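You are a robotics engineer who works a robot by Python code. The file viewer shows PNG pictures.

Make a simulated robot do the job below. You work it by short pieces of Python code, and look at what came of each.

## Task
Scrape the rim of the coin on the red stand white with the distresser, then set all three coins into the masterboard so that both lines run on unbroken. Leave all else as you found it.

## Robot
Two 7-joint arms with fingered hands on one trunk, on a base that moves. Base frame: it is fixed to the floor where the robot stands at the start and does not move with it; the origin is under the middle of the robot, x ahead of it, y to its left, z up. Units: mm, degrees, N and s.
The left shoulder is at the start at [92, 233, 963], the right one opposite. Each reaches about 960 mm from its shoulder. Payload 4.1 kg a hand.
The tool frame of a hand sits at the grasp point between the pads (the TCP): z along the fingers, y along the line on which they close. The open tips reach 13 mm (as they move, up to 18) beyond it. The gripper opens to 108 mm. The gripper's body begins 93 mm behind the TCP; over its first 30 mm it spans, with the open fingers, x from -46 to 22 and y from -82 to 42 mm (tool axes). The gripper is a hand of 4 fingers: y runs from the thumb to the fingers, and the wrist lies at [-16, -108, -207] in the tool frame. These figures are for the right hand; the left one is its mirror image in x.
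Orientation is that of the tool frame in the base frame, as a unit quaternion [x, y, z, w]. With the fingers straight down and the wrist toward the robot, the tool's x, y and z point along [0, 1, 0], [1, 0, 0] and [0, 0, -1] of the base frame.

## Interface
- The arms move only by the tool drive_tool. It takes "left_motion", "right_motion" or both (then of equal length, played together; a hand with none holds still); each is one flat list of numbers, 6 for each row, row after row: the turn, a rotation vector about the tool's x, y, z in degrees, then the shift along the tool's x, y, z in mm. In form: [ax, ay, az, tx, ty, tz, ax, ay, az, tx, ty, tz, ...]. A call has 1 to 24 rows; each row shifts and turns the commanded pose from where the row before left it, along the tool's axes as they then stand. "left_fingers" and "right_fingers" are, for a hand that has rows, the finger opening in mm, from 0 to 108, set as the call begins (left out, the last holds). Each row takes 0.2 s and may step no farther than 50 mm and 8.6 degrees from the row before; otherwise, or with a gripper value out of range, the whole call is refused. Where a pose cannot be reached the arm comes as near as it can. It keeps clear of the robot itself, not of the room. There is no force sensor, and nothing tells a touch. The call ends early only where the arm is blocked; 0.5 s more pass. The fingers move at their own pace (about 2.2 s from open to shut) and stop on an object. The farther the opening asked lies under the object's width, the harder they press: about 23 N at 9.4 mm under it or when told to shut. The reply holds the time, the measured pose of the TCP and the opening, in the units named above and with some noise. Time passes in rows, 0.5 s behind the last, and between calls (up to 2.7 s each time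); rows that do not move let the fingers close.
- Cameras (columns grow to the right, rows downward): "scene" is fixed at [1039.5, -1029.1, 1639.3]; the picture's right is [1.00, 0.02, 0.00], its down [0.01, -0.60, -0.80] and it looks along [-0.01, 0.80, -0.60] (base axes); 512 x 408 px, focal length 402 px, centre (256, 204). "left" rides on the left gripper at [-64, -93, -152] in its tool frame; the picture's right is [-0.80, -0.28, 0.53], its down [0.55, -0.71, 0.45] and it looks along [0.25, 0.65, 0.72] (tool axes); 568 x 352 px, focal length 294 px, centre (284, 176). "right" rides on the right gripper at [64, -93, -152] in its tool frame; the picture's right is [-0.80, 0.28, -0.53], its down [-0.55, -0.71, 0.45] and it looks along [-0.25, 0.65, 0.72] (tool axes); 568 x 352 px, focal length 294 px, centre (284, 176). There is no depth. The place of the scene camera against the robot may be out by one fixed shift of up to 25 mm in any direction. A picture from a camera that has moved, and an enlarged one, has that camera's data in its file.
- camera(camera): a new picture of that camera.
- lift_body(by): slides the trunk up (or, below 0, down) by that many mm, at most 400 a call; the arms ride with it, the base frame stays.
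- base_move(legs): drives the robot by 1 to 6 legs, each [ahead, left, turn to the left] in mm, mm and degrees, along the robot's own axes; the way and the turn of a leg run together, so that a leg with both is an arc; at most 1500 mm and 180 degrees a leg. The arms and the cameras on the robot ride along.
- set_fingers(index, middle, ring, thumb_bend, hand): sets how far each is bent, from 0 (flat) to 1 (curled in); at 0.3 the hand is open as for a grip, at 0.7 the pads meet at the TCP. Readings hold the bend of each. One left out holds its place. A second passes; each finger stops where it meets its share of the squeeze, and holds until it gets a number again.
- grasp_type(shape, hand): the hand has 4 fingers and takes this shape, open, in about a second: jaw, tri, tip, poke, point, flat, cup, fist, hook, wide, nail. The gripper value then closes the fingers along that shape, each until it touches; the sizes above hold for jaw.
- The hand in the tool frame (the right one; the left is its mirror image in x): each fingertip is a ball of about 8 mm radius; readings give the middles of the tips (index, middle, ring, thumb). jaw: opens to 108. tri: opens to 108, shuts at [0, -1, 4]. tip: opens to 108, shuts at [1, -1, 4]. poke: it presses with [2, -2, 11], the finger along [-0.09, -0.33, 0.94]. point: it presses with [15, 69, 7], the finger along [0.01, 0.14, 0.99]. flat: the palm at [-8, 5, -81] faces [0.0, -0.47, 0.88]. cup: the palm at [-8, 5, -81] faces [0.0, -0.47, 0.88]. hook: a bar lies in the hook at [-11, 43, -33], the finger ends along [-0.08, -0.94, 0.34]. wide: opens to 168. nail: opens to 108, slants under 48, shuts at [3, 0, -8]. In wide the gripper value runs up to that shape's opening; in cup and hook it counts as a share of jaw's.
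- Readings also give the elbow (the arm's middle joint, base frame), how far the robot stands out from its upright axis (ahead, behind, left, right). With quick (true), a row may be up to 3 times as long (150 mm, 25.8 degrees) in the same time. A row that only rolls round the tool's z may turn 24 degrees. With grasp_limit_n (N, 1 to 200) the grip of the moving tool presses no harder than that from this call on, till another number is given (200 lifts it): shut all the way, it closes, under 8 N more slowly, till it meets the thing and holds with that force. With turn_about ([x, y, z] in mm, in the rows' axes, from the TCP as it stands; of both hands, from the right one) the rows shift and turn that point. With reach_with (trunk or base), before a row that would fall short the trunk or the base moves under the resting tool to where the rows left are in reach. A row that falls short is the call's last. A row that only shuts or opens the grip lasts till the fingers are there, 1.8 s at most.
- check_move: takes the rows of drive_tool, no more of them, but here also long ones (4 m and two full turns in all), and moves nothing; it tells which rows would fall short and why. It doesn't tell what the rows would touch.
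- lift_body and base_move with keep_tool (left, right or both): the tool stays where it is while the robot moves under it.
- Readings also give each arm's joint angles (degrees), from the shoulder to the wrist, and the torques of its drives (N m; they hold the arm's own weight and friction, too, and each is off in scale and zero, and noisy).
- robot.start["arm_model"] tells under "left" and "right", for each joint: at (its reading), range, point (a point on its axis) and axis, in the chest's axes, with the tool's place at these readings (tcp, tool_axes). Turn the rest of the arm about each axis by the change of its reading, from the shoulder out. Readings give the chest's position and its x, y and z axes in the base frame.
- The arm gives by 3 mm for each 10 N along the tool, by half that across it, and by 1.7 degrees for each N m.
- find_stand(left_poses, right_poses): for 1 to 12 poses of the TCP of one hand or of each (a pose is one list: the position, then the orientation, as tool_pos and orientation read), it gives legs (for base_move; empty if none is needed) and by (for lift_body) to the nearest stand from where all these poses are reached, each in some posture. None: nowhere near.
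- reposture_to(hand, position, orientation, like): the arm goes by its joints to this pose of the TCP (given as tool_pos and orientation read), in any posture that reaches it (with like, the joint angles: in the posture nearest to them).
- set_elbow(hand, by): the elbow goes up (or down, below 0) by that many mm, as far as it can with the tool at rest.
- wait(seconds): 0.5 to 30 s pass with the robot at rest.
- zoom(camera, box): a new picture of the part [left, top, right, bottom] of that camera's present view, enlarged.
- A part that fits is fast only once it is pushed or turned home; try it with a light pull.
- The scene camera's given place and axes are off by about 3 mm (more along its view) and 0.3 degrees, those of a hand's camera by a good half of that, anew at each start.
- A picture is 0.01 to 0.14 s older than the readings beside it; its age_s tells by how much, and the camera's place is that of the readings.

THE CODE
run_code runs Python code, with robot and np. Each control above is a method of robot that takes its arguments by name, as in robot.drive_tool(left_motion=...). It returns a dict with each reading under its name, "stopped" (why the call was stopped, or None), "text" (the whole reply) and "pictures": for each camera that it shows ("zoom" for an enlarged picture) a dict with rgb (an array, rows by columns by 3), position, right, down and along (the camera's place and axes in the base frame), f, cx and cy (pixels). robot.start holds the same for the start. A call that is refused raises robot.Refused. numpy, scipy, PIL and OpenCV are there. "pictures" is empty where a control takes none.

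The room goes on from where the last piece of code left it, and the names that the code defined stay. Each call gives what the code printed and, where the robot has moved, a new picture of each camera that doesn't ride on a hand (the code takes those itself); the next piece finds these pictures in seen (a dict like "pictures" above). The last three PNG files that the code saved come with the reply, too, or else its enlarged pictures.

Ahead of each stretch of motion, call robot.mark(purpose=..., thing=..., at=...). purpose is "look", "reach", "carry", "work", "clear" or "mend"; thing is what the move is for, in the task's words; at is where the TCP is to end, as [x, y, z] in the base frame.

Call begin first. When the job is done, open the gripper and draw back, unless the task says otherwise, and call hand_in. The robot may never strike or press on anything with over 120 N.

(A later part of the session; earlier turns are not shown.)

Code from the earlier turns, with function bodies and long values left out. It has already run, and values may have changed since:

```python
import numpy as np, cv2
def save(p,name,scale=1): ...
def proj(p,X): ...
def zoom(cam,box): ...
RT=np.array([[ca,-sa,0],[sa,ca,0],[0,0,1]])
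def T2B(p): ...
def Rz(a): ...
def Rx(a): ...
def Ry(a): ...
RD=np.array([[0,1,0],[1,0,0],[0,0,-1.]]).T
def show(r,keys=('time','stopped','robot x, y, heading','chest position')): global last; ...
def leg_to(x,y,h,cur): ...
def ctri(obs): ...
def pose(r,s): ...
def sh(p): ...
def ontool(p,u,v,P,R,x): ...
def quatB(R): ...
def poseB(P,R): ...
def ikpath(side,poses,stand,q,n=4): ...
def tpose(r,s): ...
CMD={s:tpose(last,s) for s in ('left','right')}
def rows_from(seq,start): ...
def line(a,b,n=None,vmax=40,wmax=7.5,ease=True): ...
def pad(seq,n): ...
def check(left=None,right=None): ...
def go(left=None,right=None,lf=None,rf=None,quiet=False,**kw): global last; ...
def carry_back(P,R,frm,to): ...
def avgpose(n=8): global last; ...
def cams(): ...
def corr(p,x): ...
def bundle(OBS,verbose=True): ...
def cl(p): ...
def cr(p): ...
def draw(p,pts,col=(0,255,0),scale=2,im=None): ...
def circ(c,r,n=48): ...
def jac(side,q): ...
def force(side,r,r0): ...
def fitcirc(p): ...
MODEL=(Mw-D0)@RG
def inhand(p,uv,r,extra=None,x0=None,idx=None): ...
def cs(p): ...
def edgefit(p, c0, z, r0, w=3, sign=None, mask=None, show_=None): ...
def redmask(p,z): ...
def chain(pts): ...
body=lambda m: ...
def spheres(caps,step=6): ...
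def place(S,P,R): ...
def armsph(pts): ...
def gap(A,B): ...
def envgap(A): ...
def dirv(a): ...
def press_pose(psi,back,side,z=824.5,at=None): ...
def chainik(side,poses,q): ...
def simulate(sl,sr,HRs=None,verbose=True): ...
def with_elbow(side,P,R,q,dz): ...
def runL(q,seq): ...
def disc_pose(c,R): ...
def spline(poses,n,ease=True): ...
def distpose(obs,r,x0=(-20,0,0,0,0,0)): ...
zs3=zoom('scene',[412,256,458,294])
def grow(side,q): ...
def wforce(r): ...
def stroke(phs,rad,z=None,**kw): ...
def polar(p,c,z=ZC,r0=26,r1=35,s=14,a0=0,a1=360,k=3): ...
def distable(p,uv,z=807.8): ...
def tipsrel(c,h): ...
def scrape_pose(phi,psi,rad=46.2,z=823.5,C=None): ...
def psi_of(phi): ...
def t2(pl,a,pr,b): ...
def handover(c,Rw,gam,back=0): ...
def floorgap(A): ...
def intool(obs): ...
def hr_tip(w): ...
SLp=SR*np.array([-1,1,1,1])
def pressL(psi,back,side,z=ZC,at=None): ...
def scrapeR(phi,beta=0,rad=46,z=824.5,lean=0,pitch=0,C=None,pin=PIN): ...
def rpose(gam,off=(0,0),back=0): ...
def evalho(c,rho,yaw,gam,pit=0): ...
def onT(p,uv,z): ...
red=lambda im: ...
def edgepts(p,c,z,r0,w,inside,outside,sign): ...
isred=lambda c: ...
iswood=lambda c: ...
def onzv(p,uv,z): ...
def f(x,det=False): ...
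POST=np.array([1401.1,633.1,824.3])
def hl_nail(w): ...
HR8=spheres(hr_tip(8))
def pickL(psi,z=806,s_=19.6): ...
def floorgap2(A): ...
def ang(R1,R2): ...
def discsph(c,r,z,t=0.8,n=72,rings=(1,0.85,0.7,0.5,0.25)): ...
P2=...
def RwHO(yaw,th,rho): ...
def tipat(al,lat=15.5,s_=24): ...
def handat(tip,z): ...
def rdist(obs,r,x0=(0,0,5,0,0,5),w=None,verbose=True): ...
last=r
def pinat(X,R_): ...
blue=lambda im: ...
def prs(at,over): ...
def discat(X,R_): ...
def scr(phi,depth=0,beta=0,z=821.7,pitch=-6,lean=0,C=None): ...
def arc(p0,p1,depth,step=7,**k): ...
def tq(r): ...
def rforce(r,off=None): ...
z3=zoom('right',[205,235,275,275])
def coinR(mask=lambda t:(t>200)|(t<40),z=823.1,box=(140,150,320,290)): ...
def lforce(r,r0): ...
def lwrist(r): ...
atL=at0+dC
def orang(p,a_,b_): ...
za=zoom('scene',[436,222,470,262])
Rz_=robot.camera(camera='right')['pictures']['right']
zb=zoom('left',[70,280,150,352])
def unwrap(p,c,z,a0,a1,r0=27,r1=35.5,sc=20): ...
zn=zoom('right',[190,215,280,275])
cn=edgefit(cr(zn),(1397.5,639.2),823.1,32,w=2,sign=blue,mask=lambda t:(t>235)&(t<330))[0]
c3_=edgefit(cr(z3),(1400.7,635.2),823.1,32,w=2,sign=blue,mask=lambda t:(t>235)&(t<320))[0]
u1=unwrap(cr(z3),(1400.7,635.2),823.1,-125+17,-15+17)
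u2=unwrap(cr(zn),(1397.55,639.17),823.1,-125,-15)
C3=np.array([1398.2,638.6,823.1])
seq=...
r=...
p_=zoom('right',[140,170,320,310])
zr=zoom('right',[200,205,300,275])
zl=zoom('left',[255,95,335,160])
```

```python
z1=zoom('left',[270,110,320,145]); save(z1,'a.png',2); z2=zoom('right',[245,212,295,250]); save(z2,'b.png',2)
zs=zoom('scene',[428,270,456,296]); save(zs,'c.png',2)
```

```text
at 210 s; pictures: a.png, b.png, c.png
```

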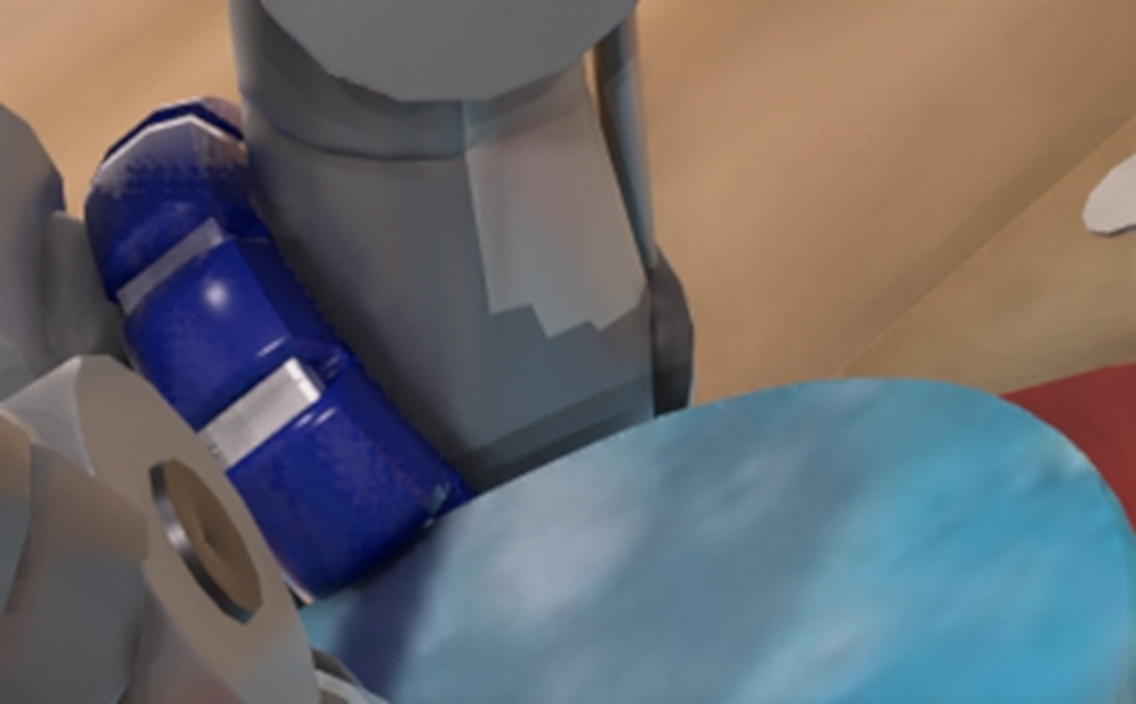

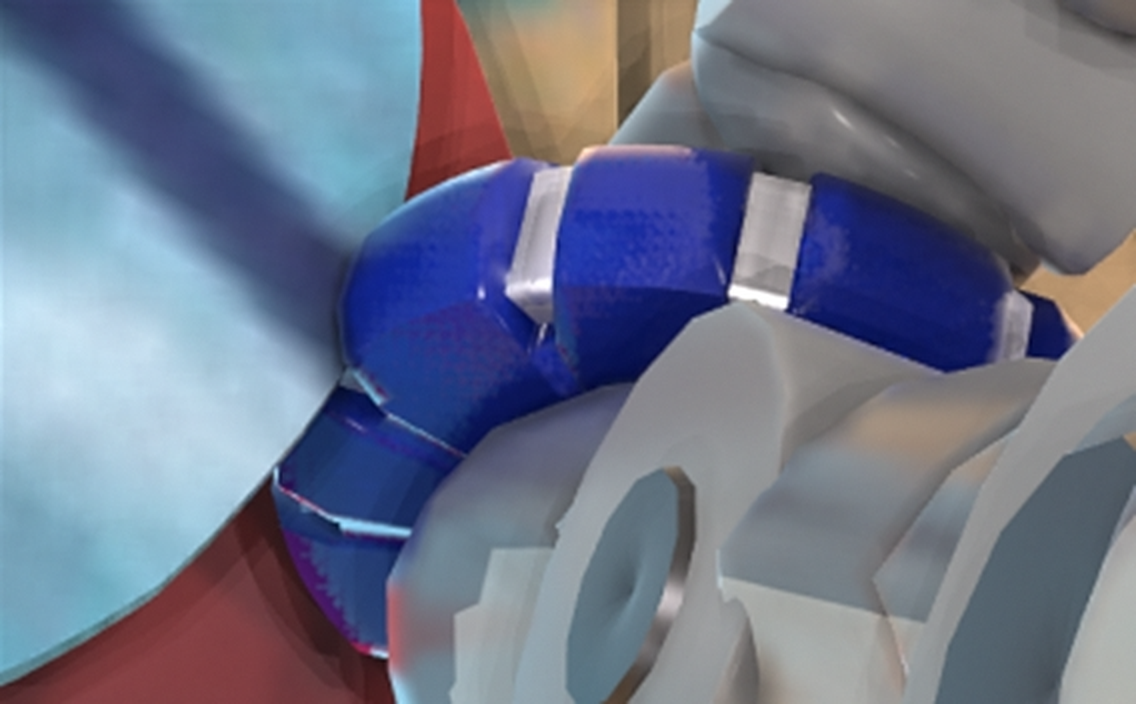

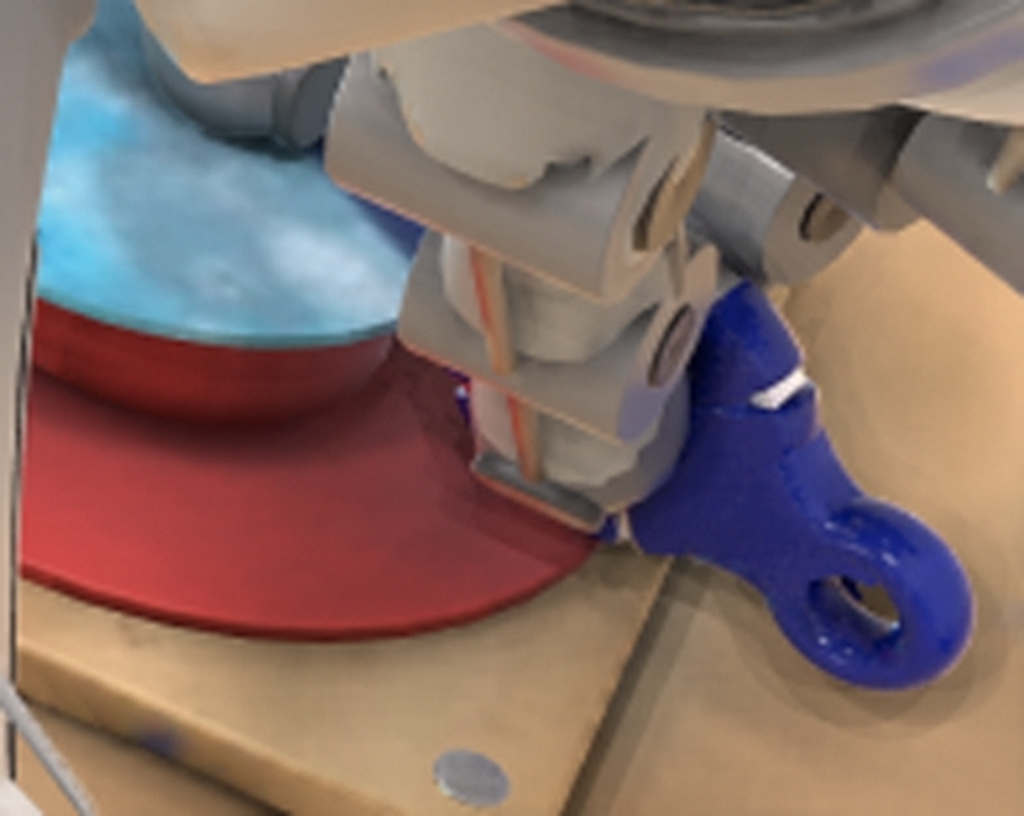

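```python
rA=last
r=go(right=[scr(-18,7,z=823),scr(-18,7,z=824.4)],left=[CMD['left']]); print(r['right_fingertips'],rforce(r)[:2],force('right',r,rA))
z1b=zoom('left',[270,110,320,145]); save(z1b,'a.png',2); z2b=zoom('right',[245,212,295,250]); save(z2b,'b.png',2)
```

```text
{'time': 211.1, 'stopped': None}
left T [1340.01  667.12  807.  ] psi -11.9 z [ 28.1  -6.7 -95.7] w 103.6 q [ 15.  22. -31. 110.  25. -55.   4.] elbow [854. 724. 888.]
right T [1438.59  624.33  828.  ] psi 72.2 z [  3.8   9.8 -99.4] w 0.5 q [ 64.  37. -87.  94.  35. -35.  52.] elbow [1391.  169. 1117.]
left err [-0.93  0.91  9.39] [-0.96 -2.66 -0.01]
right err [ 1.61  0.99 -1.36] [-0.06 -0.35  0.17]
[[1.6, 4.9, 4.0], [-9.2, -1.8, -63.2], [-26.4, -4.2, -70.9], [0.6, -6.7, 1.5]] (array([-2.5, -1.1]), array([0.09, 0.55, 0.3 ])) [ 1.34  5.19 -5.92]
at 211 s; pictures: scene, a.png, b.png
```

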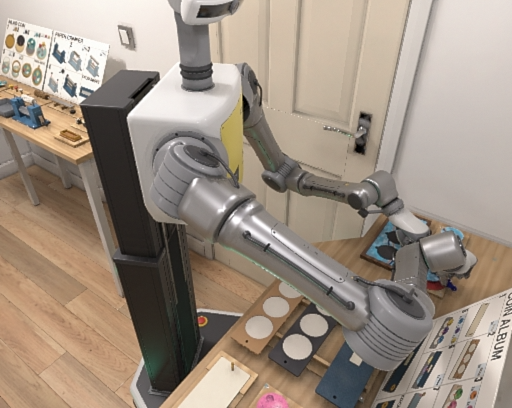

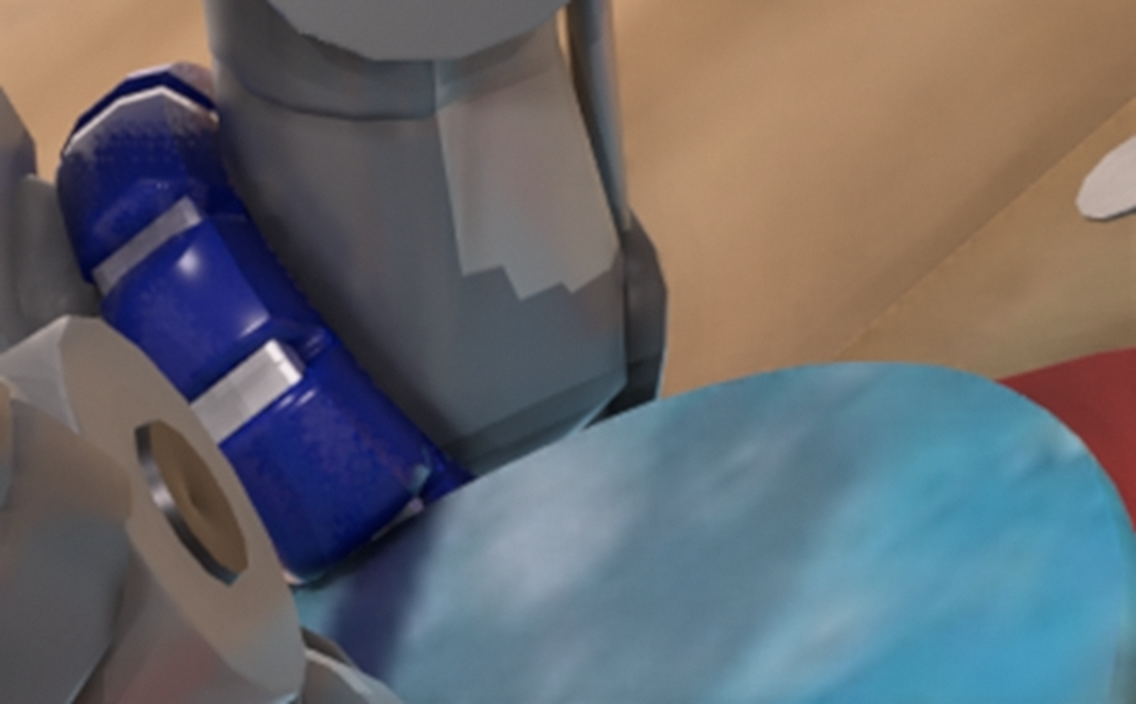

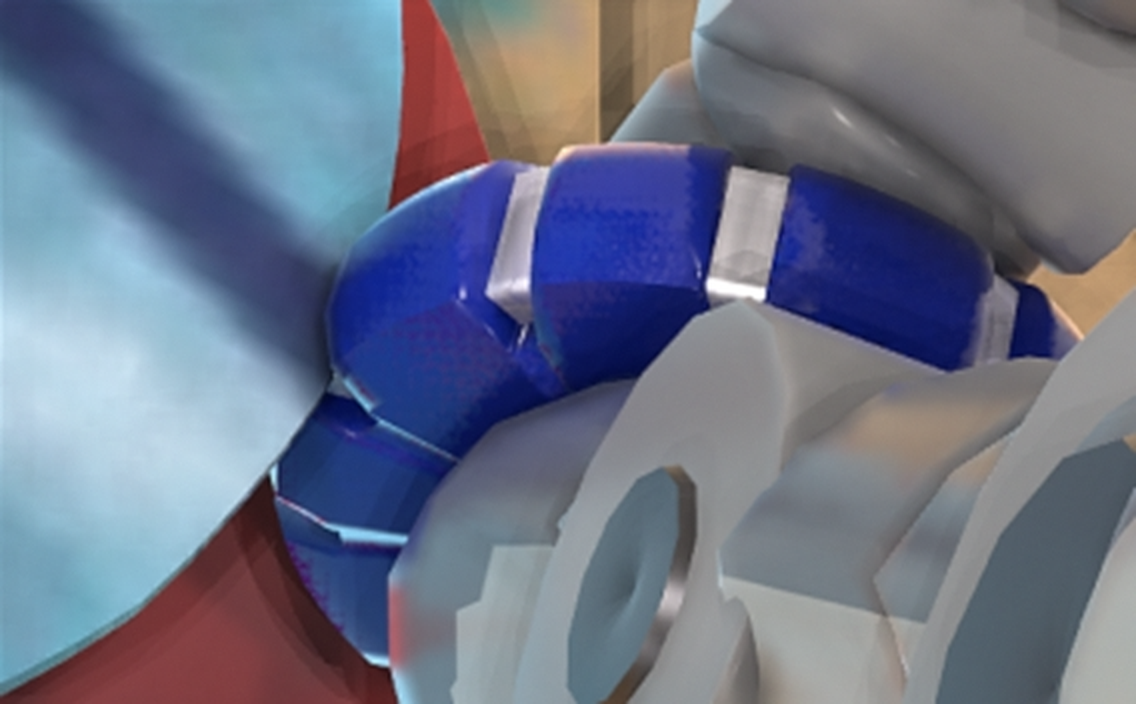

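```python
r=go(right=[scr(-18,7,z=826),scr(-18,7,z=827.4)],left=[CMD['left']]); print(r['right_fingertips'],rforce(r)[:2],force('right',r,rA))
z1c=zoom('left',[270,110,320,145]); save(z1c,'a.png',2); z2c=zoom('right',[245,212,295,250]); save(z2c,'b.png',2)
```

```text
{'time': 212.0, 'stopped': None}
left T [1340.1   666.82  807.  ] psi -12.0 z [ 28.   -6.9 -95.7] w 103.6 q [ 15.  22. -31. 111.  25. -56.   4.] elbow [854. 724. 888.]
right T [1437.27  625.    831.6 ] psi 72.1 z [  3.8  10.  -99.4] w 0.5 q [ 65.  37. -88.  94.  34. -35.  53.] elbow [1390.  171. 1122.]
left err [-0.84  0.61  9.39] [-1.05 -2.61 -0.13]
right err [ 0.29  1.67 -0.76] [ 0.05 -0.33  0.07]
[[1.6, 4.9, 4.0], [-9.2, -1.8, -63.2], [-26.4, -4.2, -70.9], [0.6, -6.7, 1.5]] (array([-1.7, -3. ]), array([-0.13,  0.63,  0.21])) [  0.01   6.54 -10.16]
at 212 s; pictures: scene, a.png, b.png
```

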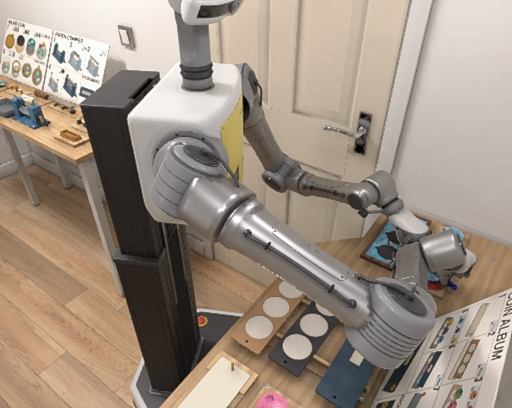

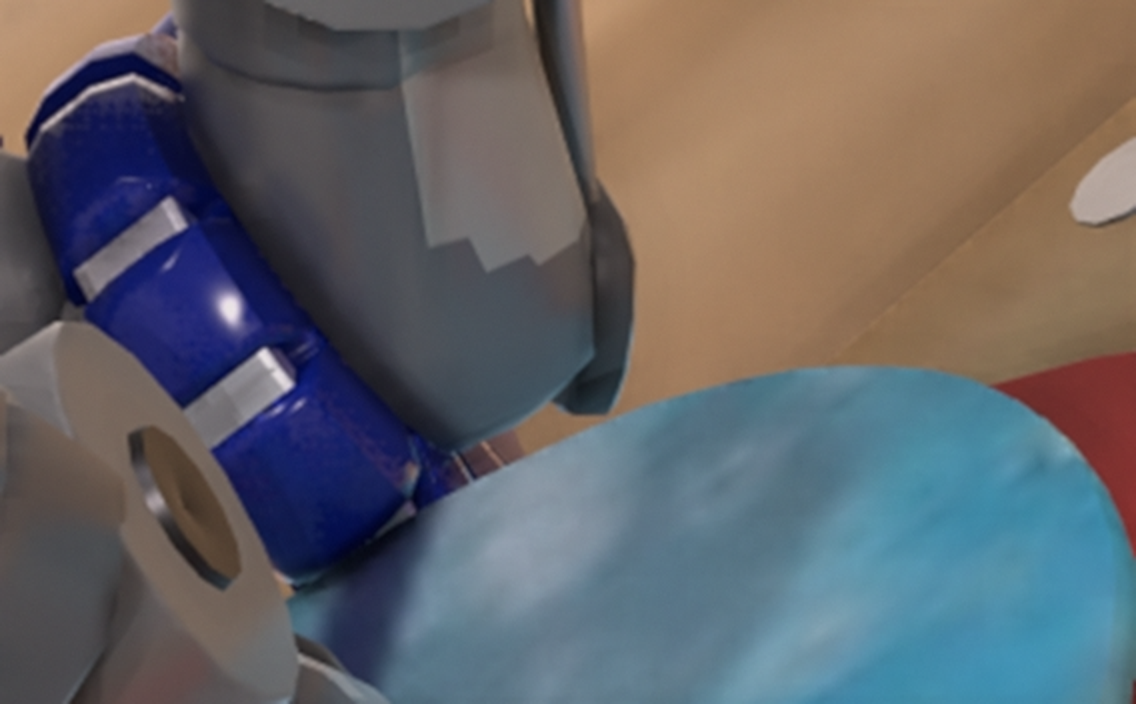

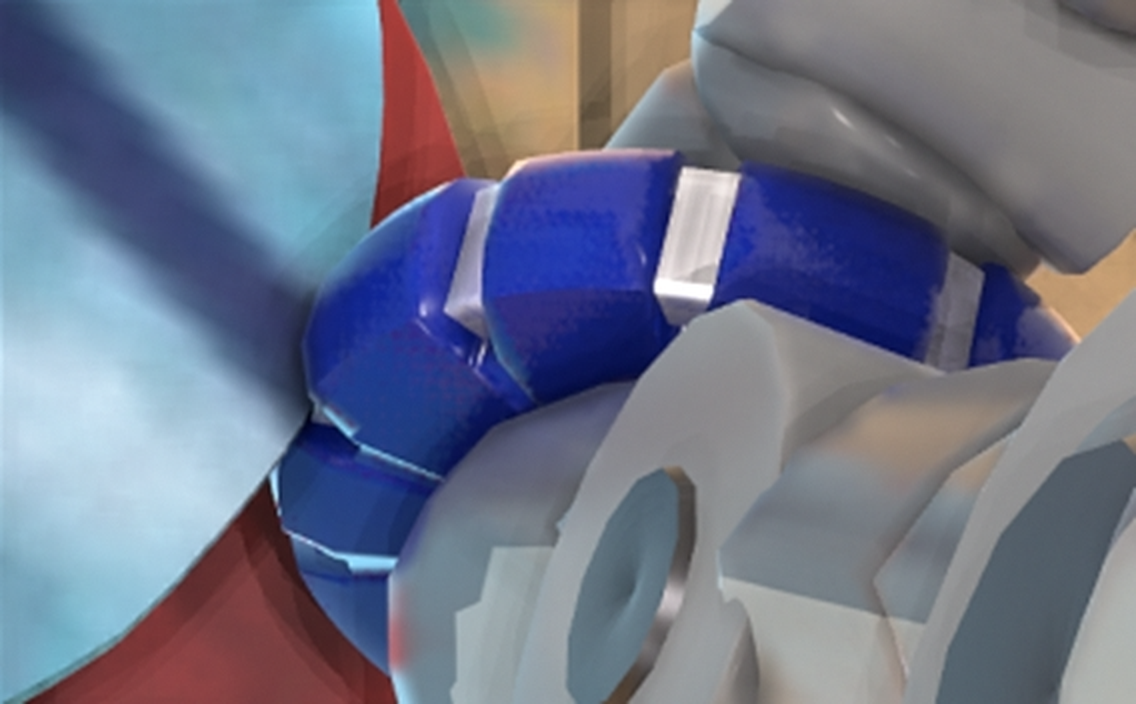

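```python
def tipL(r): 
    P,R=tpose(r,'left'); return P+R@np.array(r['left_fingertips'][0])
print(tipL(last),atL)
Cn=np.array([1392.9,639.0,823.1]); d=POST-Cn; d[2]=0
atL=atL+np.array([0,1,0.])
sr=[scr(-18,7,z=824),scr(-18,6,z=821.5),scr(-18,0,z=821.7),scr(-19,-8,z=822.5),scr(-22,-16,z=823)]
sl=[CMD['left']]*3+[prs(atL,10),prs(atL,4)]+line(prs(atL,4),prs(atL+d,4),3)
o=simulate(sl,sr,HR8)
if o[:,0].min()>12 and o[:,4].min()>15:
    robot.mark(purpose='mend',thing='coin on the red stand',at=list(T2B(sl[-1][0])))
    r=go(left=sl,right=sr); print(r['right_fingertips'],rforce(r)[:2],tipL(r))
    p_=zoom('right',[120,160,320,300]); print(edgefit(cr(p_),POST,823.1,32,w=4,sign=blue,mask=lambda t:((t>195))|(t<40))); save(p_,'c.png',2)
    zr=zoom('right',[235,195,325,270]); save(zr,'a.png',2); zl=zoom('left',[255,85,355,165]); save(zl,'b.png',2)
```

```text
[1401.03  638.64  826.86] [1401.79  637.04  822.5 ]
hands, Lwall, Lposter, Rwall, Rposter, eL, eR, Lelbow v,z, Relbow z, q6L, q6R
[[  23  133  193  129   50    0    0  726  889 1120  -58  -34]
 [  23  133  193  128   49    0    0  726  889 1119  -58  -34]
 [  29  133  193  122   43    0    0  726  889 1121  -58  -33]
 [  36  131  193  115   38    0    0  728  890 1122  -59  -33]
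 [  44  129  193  109   37    0    0  730  891 1117  -60  -36]
 [  41  130  191  109   37    0    0  729  891 1117  -60  -36]
 [  37  132  189  109   37    0    0  727  891 1117  -60  -36]
 [  34  133  187  109   37    0    0  726  891 1117  -60  -36]]
{'time': 214.1, 'stopped': None}
left T [1349.67  661.02  812.2 ] psi -11.9 z [ 24.6  -5.7 -96.8] w 103.6 q [ 17.  21. -32. 110.  24. -59.   6.] elbow [870. 724. 893.]
right T [1456.    613.12  828.5 ] psi 68.0 z [  4.    9.7 -99.5] w 0.1 q [ 63.  38. -86.  94.  33. -36.  55.] elbow [1390.  159. 1115.]
left err [0.52 0.71 1.59] [-0.39 -0.55  0.03]
right err [-1.15  1.07  0.54] [-0.01 -0.03 -0.02]
[[1.6, 4.9, 4.0], [-9.2, -1.8, -63.2], [-26.4, -4.2, -70.9], [0.6, -6.7, 1.5]] (array([1.4, 0.7]), array([-0.03, -0.34, -0.1 ])) [1408.18  632.94  828.82]
(array([1399.38,  633.46,   32.01]), np.float64(0.0868771594138451), np.int64(68))
at 214 s; pictures: scene, c.png, a.png, b.png
```

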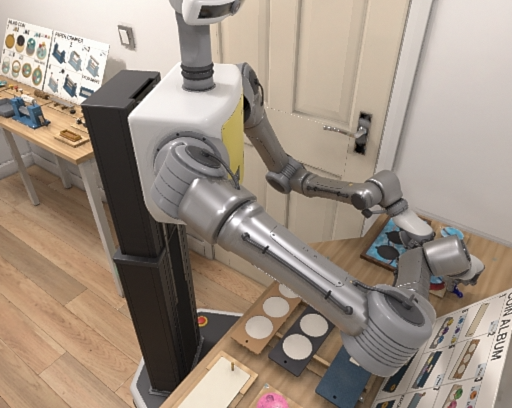

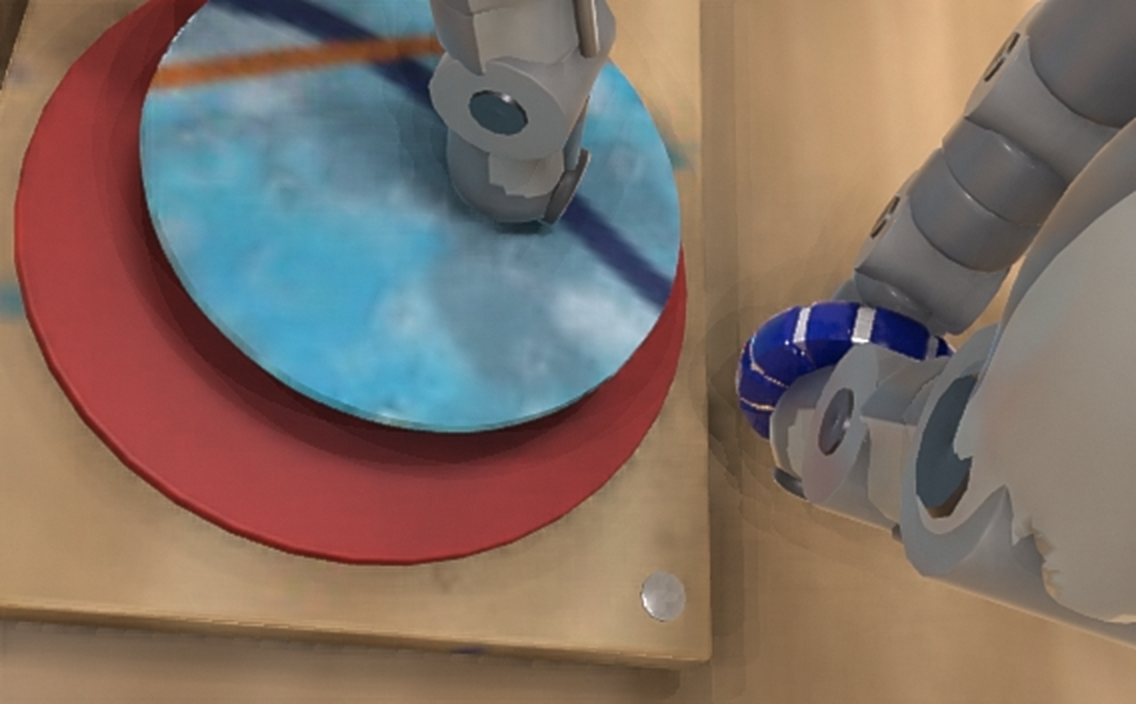

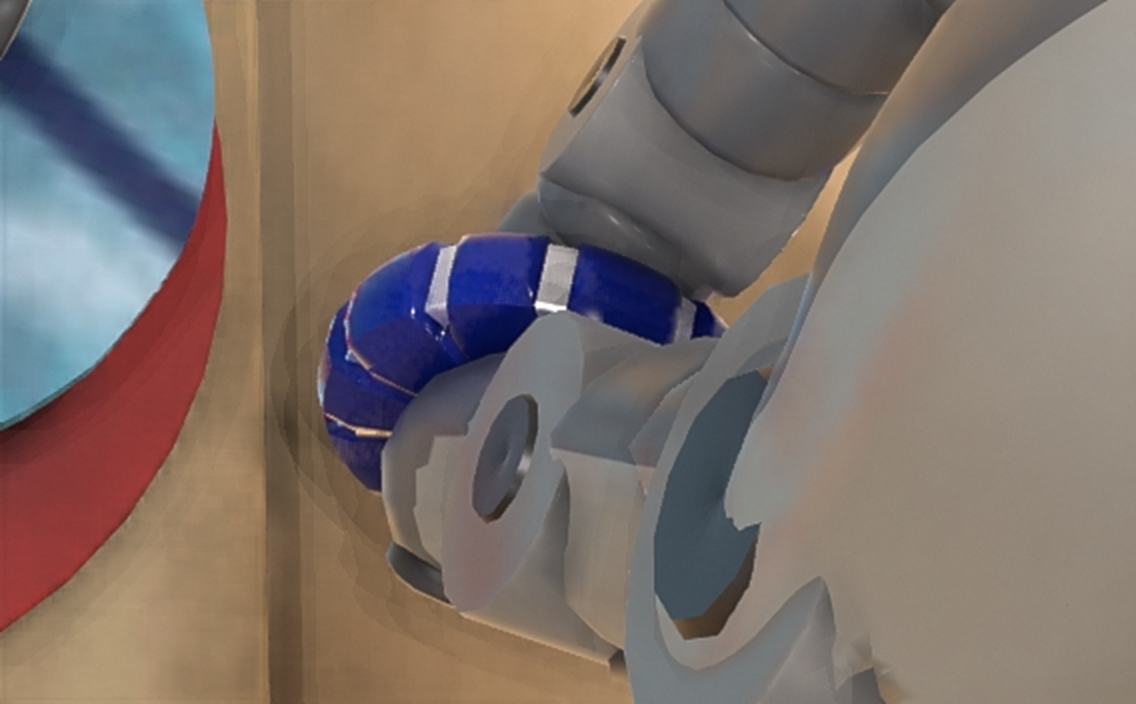

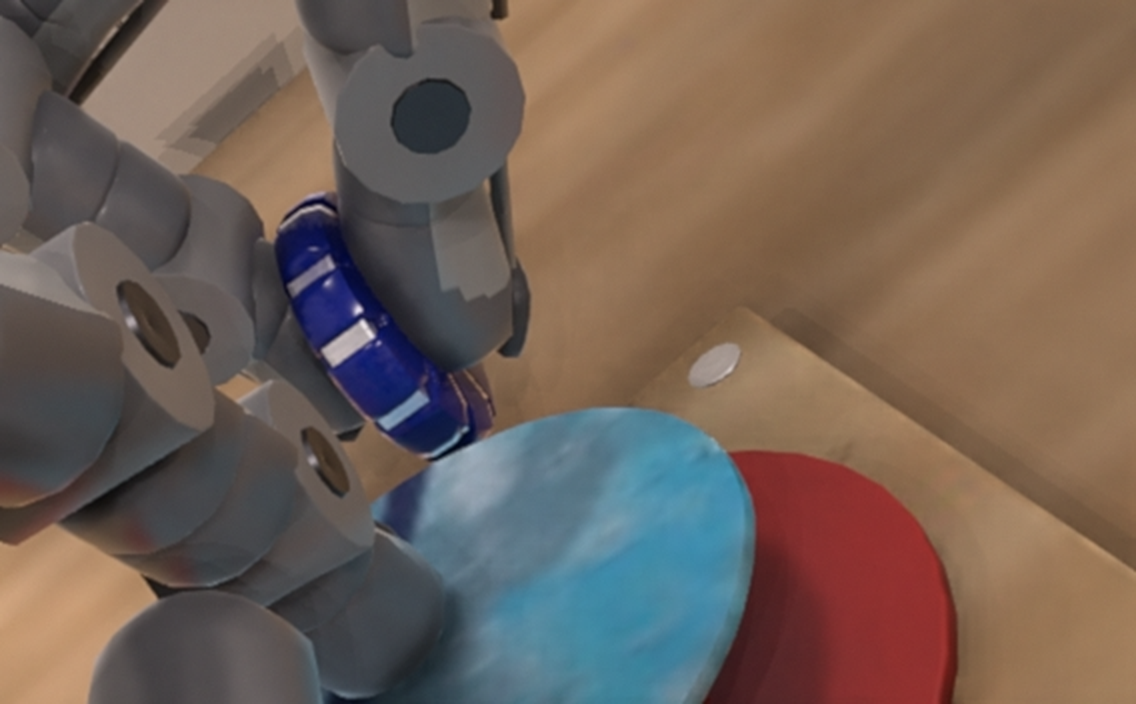

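```python
p2=zoom('right',[135,135,265,255]); save(p2,'a.png',2); p3=zoom('right',[140,145,210,195]); save(p3,'b.png',2)
```

```text
at 214 s; pictures: a.png, b.png
```

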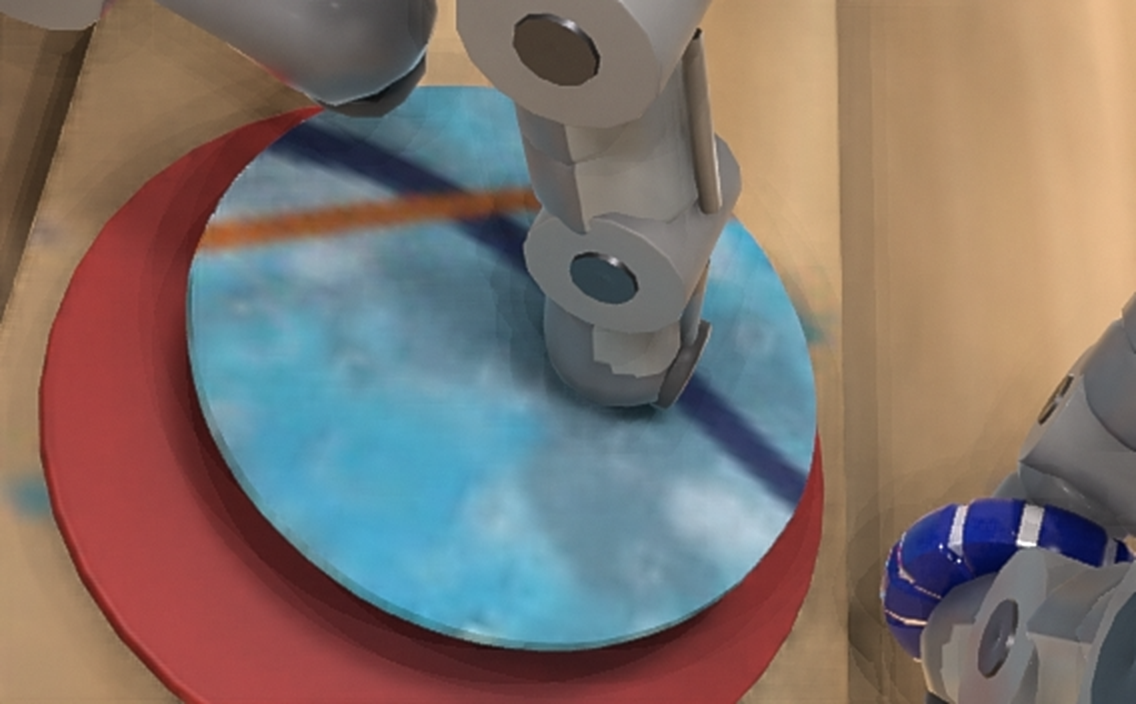

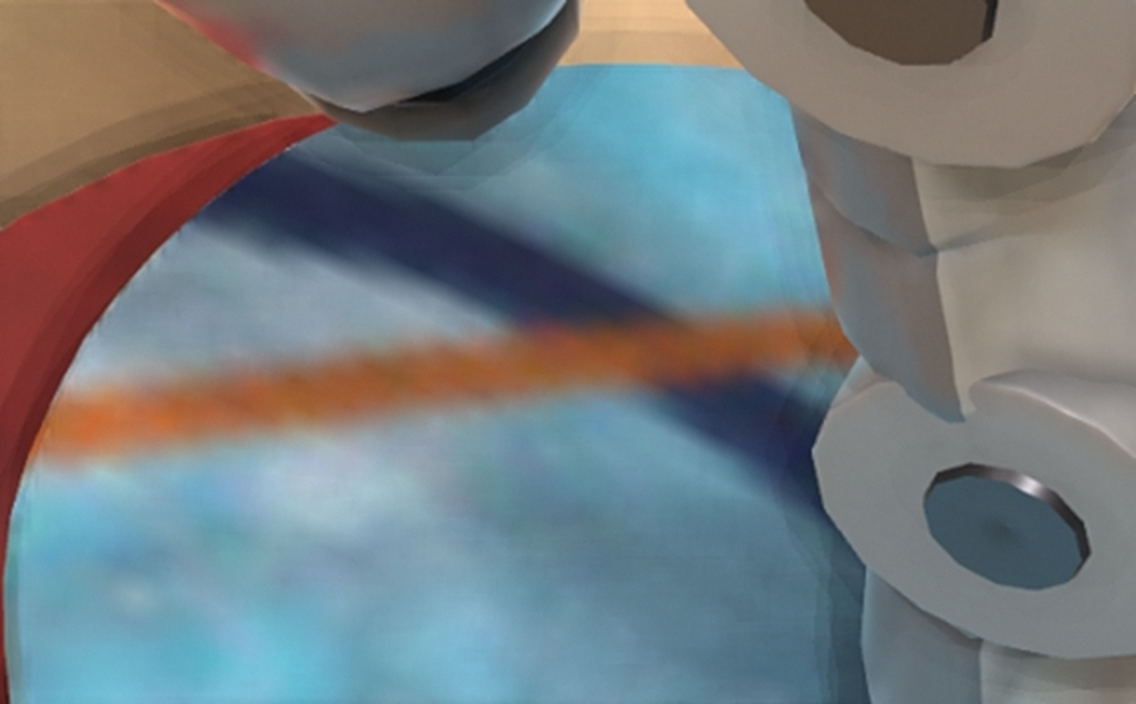

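```python
print(last['left_bend'],last['left_fingertips'])
MID=np.array([-3,67.3,0.3])
def two(psi,over,at=None,back=14,side=0):
    R_=Rz(psi)@RD@Rx(-back)@Ry(side); c=np.array(POST if at is None else at,float).copy(); c[2]=830.6-over
    return c-R_@MID,R_
SL2=np.vstack([SLp,spheres(chain([(10,35,-86,11),(9,57,-46,10),(9,66,-20,9),(9,67,0,8.5)]))]); SL=SL2
psis=list(range(50,-75,-10))
for phi in (-50,-30):
    print(phi); o=simulate([two(p,6) for p in psis],[scr(phi,2,C=POST)],HR8,verbose=False); print(np.c_[psis,o[:,[0,1,4,5,7,8,10]]].round().astype(int).T)
q=np.array(last['left_joint angles']); print(runL(q,[two(p,6) for p in range(-10,-75,-10)])); print(runL(q,[two(p,6) for p in range(-10,55,10)]))
print([round(gap(place(SL,*two(p,6)),P2)) for p in psis])
```

```text
[0.29, 0.99, 1.0, 0.99] [[-15.4, 65.2, -0.1], [10.6, -6.6, -60.0], [27.2, -10.2, -67.5], [-11.0, 34.5, -28.9]]
-50
[[  50   40   30   20   10    0  -10  -20  -30  -40  -50  -60  -70]
 [ -18  -15  -10    1   18   21   23   24   26   28   28   26   24]
 [ 200  201  203  199  157  114   71   33    4   -8   -3    9    9]
 [  90   90   90   90   90   90   90   90   90   90   90   90   90]
 [   0    0    0    0    0    0    0    0    0    0    0    0    0]
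 [ 558  588  622  660  702  745  788  826  855  867  862  850  832]
 [ 872  865  864  868  880  900  927  961  999 1025 1031 1036 1045]
 [ -88  -83  -78  -73  -67  -60  -53  -45  -39  -39  -47  -57  -68]]
-30
[[  50   40   30   20   10    0  -10  -20  -30  -40  -50  -60  -70]
 [ -10    1   18   21   23   24   26   28   28   26   24   22   21]
 [ 200  201  203  199  157  114   71   33    4   -8   -3    9    9]
 [  64   64   64   64   64   64   64   64   64   64   64   64   64]
 [   0    0    0    0    0    0    0    0    0    0    0    0    0]
 [ 558  588  622  660  702  745  788  826  855  867  862  850  832]
 [ 872  865  864  868  880  900  927  961  999 1025 1031 1036 1045]
 [ -88  -83  -78  -73  -67  -60  -53  -45  -39  -39  -47  -57  -68]]
[[  15   19  -33  112   20  -61    8    0  863  710  882  149  138]
 [  19   25  -33  110   34  -58   -1    0  869  752  904  107  100]
 [  23   29  -33  106   50  -56  -14    0  882  783  928   76   67]
 [  28   31  -33  101   65  -58  -28    0  903  802  949   57   35]
 [  32   31  -32   93   77  -63  -42    0  931  809  966   42   17]
 [  38   30  -31   84   86  -70  -56    0  964  808  984   22    9]
 [  44   27  -31   72   91  -78  -68    0 1003  800 1005    9   10]]
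[[ 15  19 -33 112  20 -61   8   0 863 710 882 149 138]
 [ 12  12 -33 112   5 -64  16   0 864 662 865 197 178]
 [ 10   6 -34 110  -8 -67  23   0 868 616 856 242 218]
 [  8  -1 -34 107 -21 -69  30   0 877 574 854 280 249]
 [  8  -6 -35 102 -32 -72  39   0 891 540 857 300 268]
 [  9 -11 -35  96 -42 -75  49   0 908 513 864 300 280]
 [ 11 -15 -34  90 -50 -80  58   0 930 492 875 299 288]]
[78, 77, 75, 74, 73, 73, 64, 55, 46, 37, 26, 17, 13]
at 214 s; pictures: none, as the robot has not moved
```

```python
oL=(cl(zl),(2,3,4,5),[(465,430),(424,398),(368,330),(329,262)])
oR=(cr(zr),(2,3,4,5),[(352,428),(355,358),(437,318),(551,310)])
xx,Rm_=rdist([oL,oR],last,(1,2,5,6,0,76)); PR,RR=tpose(last,'right')
for i in range(4): X=t2(zl,oL[2][i],zr,oR[2][i]); print(i+2,X,RR.T@(X-PR))
print((xx[:3]+MODEL@Rm_.T)[3])
up=two(5,-30,at=POST+[2,3,0])
robot.mark(purpose='reach',thing='coin on the red stand',at=list(T2B(two(30,6)[0])))
P0,R0_=CMD['left']
r=go(left=spline([CMD['left'],(P0+[0,0,14],R0_),up],4),quiet=True)
r=robot.set_fingers(middle=0.28,hand='left'); last=r; print(r['left_bend'],r['left_fingertips'],r['left_shape'])
zl=zoom('left',[230,100,370,210]); save(zl,'a.png',2); p2=zoom('right',[120,90,280,240]); save(p2,'b.png',2)
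```

```text
in right hand: centre [0.7  1.29 4.81] tilt x,z [ 9.64 -3.45] gamma 79.7 res 3.1
2 [1446.46  614.88  814.09] [ 9.51 -3.44 14.12]
3 [1442.32  616.17  821.84] [13.83 -2.98  6.37]
4 [1443.76  615.89  830.39] [12.38 -1.81 -2.09]
5 [1448.54  614.53  836.46] [ 7.44 -0.65 -8.08]
[13.54 -3.08  6.19]
left err [-0.89  0.23  0.19] [-0.04  0.05  0.12]
[0.28, 0.84, 1.0, 0.99] [[-14.6, 67.1, 0.0], [10.7, -0.3, -32.8], [27.2, -10.2, -67.5], [-11.0, 34.5, -28.9]] fingers
at 217 s; pictures: scene, a.png, b.png
```

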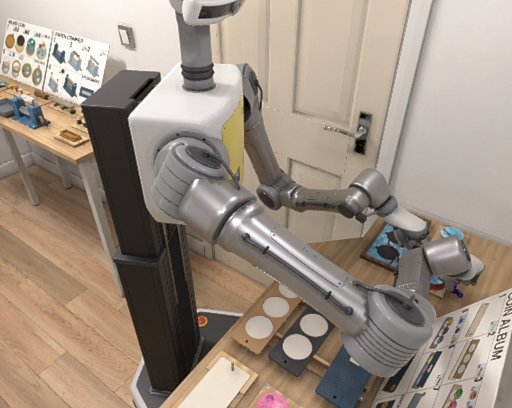

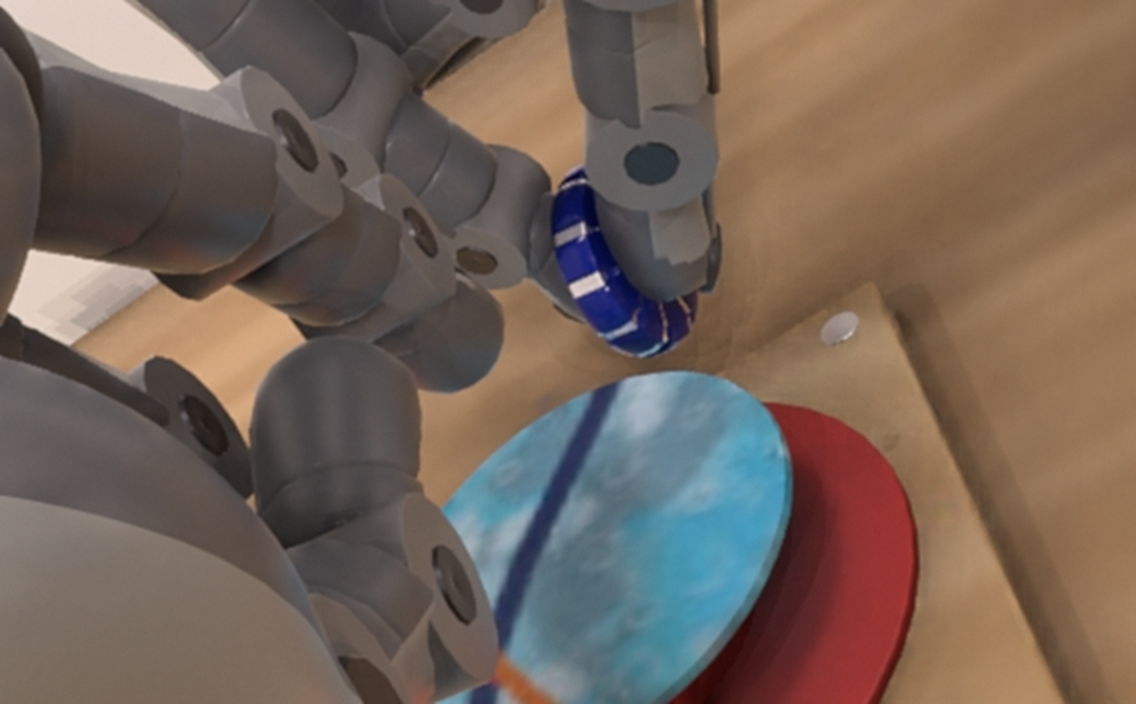

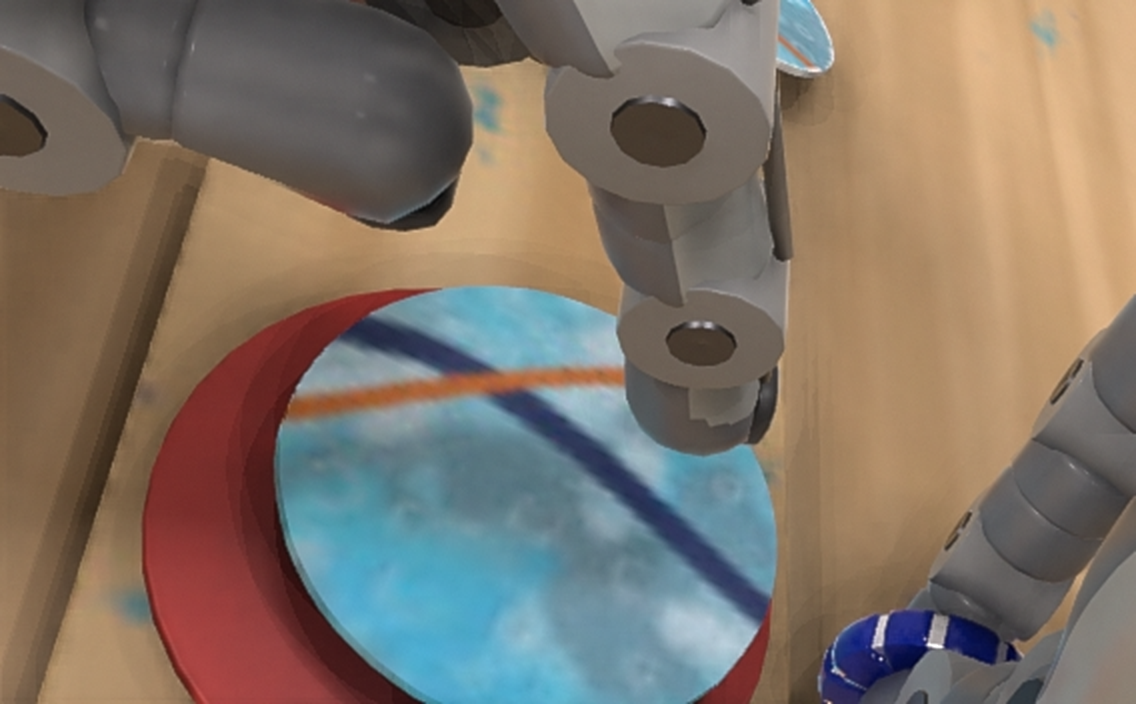

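```python
C3=np.array([1399.8,633.4,823.1])
hv=two(28,-28,at=C3)
r=go(left=line(CMD['left'],hv,8)); print(r['left_bend'],r['left_fingertips'],r['left_shape'])
```

```text
{'time': 218.8, 'stopped': None}
left T [1341.22  603.4   840.8 ] psi 28.2 z [ 21.7  11.2 -97. ] w 29.4 q [ 18.   9. -46. 110. -22. -83.  53.] elbow [906. 649. 874.]
right T [1456.39  612.9   828.2 ] psi 68.0 z [  4.    9.7 -99.5] w 1.0 q [ 63.  38. -86.  94.  33. -36.  55.] elbow [1392.  157. 1117.]
left err [ 0.55 -1.96 -1.81] [-0.09 -0.23  0.11]
[0.28, 0.42, 1.0, 0.99] [[-14.6, 67.1, 0.0], [9.3, 48.4, -1.9], [27.2, -10.2, -67.5], [-11.0, 34.5, -28.9]] fingers
at 219 s; pictures: scene
```

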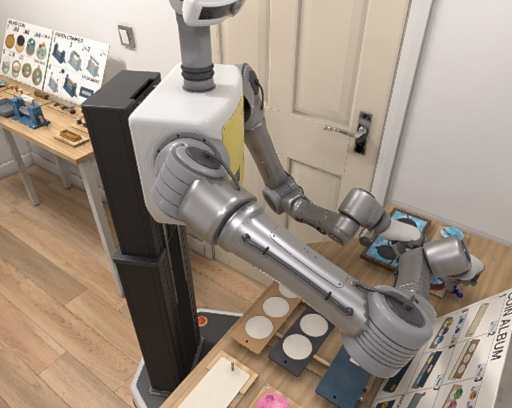

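```python
NOTCH=np.array([14.5,0.3,6.6])
print(scr(-22,-16,z=822.3)[0],CMD['right'][0])
sl=line(CMD['left'],two(28,-9,at=C3),4); sr=line(CMD['right'],scr(-20,-3.5,z=821.9),4)
o=simulate(sl,sr,HR8)
r=go(left=sl,right=sr); print(r['left_bend'],r['left_fingertips'],r['left_shape']); rF=r
P,R=tpose(r,'left'); print(np.array(r['left_fingertips'])@R.T+P)
zl=zoom('left',[270,120,370,200]); save(zl,'a.png',2); p2=zoom('right',[150,150,320,280]); save(p2,'b.png',2)
```

```text
[1457.47  609.03  828.83] [1457.15  612.05  827.96]
hands, Lwall, Lposter, Rwall, Rposter, eL, eR, Lelbow v,z, Relbow z, q6L, q6R
[[  31  204  166  111   38    0    0  650  873 1116  -83  -36]
 [  29  204  165  114   40    0    0  649  872 1116  -82  -36]
 [  28  204  164  117   42    0    0  649  871 1117  -81  -35]
 [  26  204  163  119   43    0    0  649  871 1117  -80  -35]]
{'time': 220.1, 'stopped': None}
left T [1341.52  605.79  822.8 ] psi 28.1 z [ 21.5  11.3 -97. ] w 29.3 q [ 19.  12. -50. 108. -21. -81.  58.] elbow [904. 666. 879.]
right T [1447.73  615.44  827.7 ] psi 70.0 z [  3.4   9.7 -99.5] w 1.0 q [ 64.  38. -87.  95.  34. -36.  54.] elbow [1390.  160. 1114.]
left err [ 0.85  0.43 -0.81] [-0.06 -0.12  0.12]
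right err [ 1.19  0.11 -0.73] [-0.07  0.1   0.04]
[0.28, 0.28, 1.0, 1.0] [[-14.6, 67.1, 0.0], [9.0, 64.6, 3.7], [27.2, -10.2, -67.5], [-11.0, 34.5, -28.9]] fingers
[[1405.79  623.61  839.15]
 [1393.32  643.7   834.9 ]
 [1305.44  617.48  885.74]
 [1369.98  608.6   859.24]]
at 220 s; pictures: scene, a.png, b.png
```

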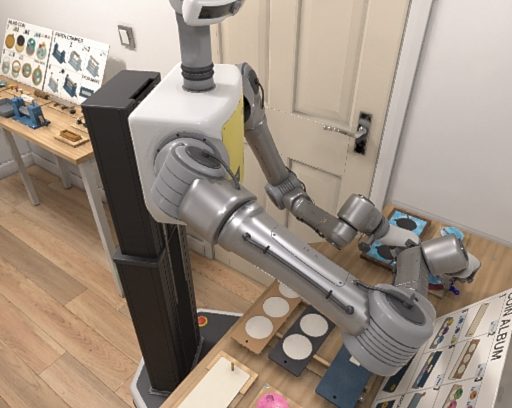

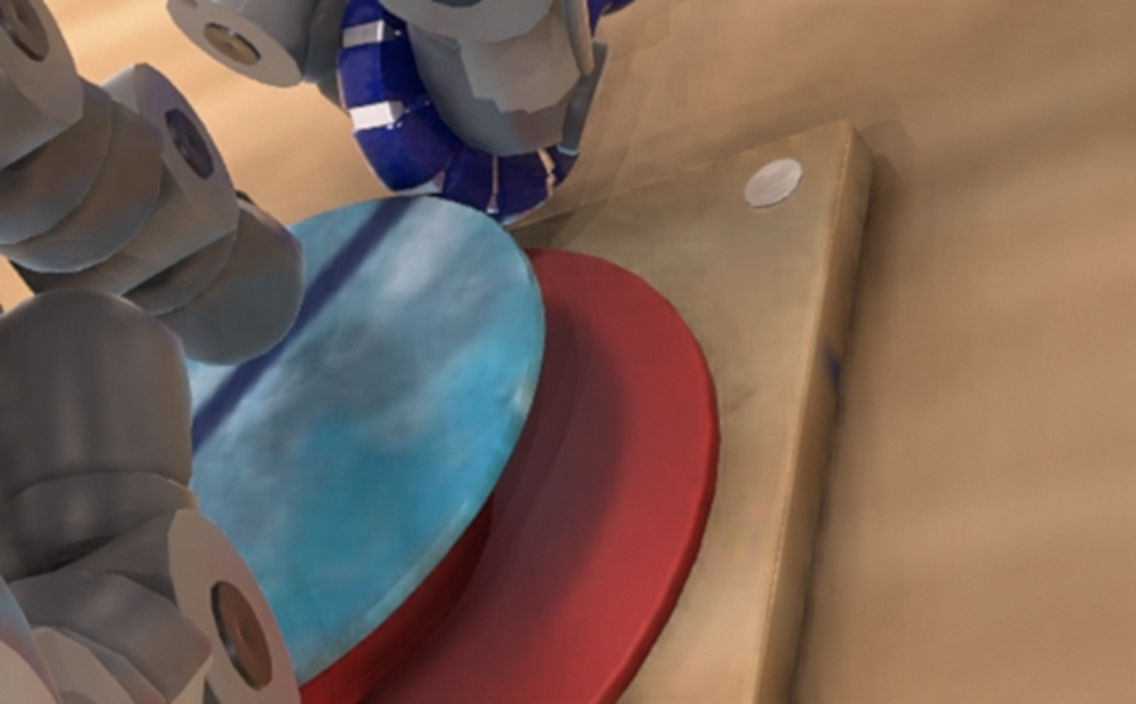

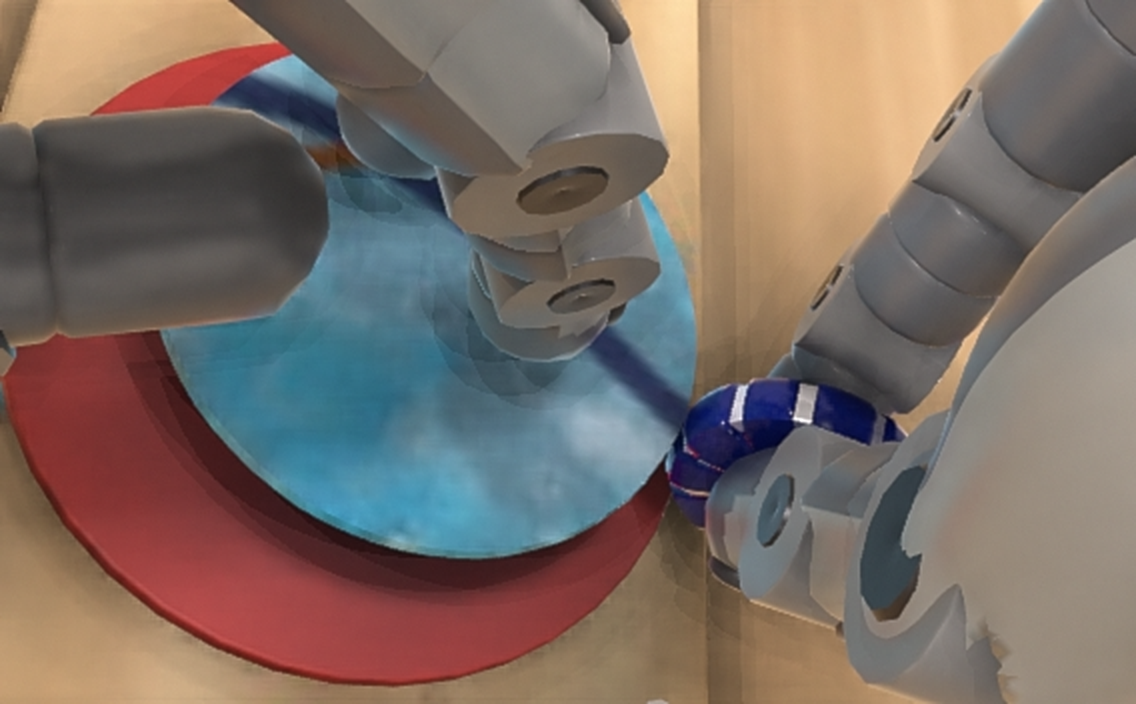

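```python
r=robot.set_fingers(middle=0.21,hand='left'); last=r; print(r['left_bend'],r['left_fingertips'])
P,R=tpose(r,'left'); print(np.array(r['left_fingertips'])[:2]@R.T+P)
zl=zoom('left',[285,110,345,155]); save(zl,'a.png',2); zr=zoom('right',[240,210,300,255]); save(zr,'b.png',2)
p2=zoom('right',[150,150,320,280]); p1=zoom('left',[260,125,360,215])
for z in (822.1,823.1,824.1): print(z,edgefit(cr(p2),C3,z,32,w=3,sign=blue,mask=lambda t:((t>200)&(t<325))|(t<30))[0],edgefit(cl(p1),C3,z,32,w=3,sign=blue,mask=lambda t:(t>280)&(t<359))[0])
```

```text
[0.28, 0.21, 1.0, 0.95] [[-14.6, 67.1, 0.0], [10.2, 79.3, 1.2], [27.2, -10.2, -67.5], [-11.0, 34.5, -28.9]]
[[1404.79  623.93  840.31]
 [1403.84  651.53  842.  ]]
822.1 [1401.88  633.75   32.38] [1400.65  636.74   34.48]
823.1 [1401.51  633.1    32.16] [1399.4   635.61   34.63]
824.1 [1401.12  632.48   31.96] [1398.02  634.67   34.71]
at 221 s; pictures: scene, a.png, b.png
```

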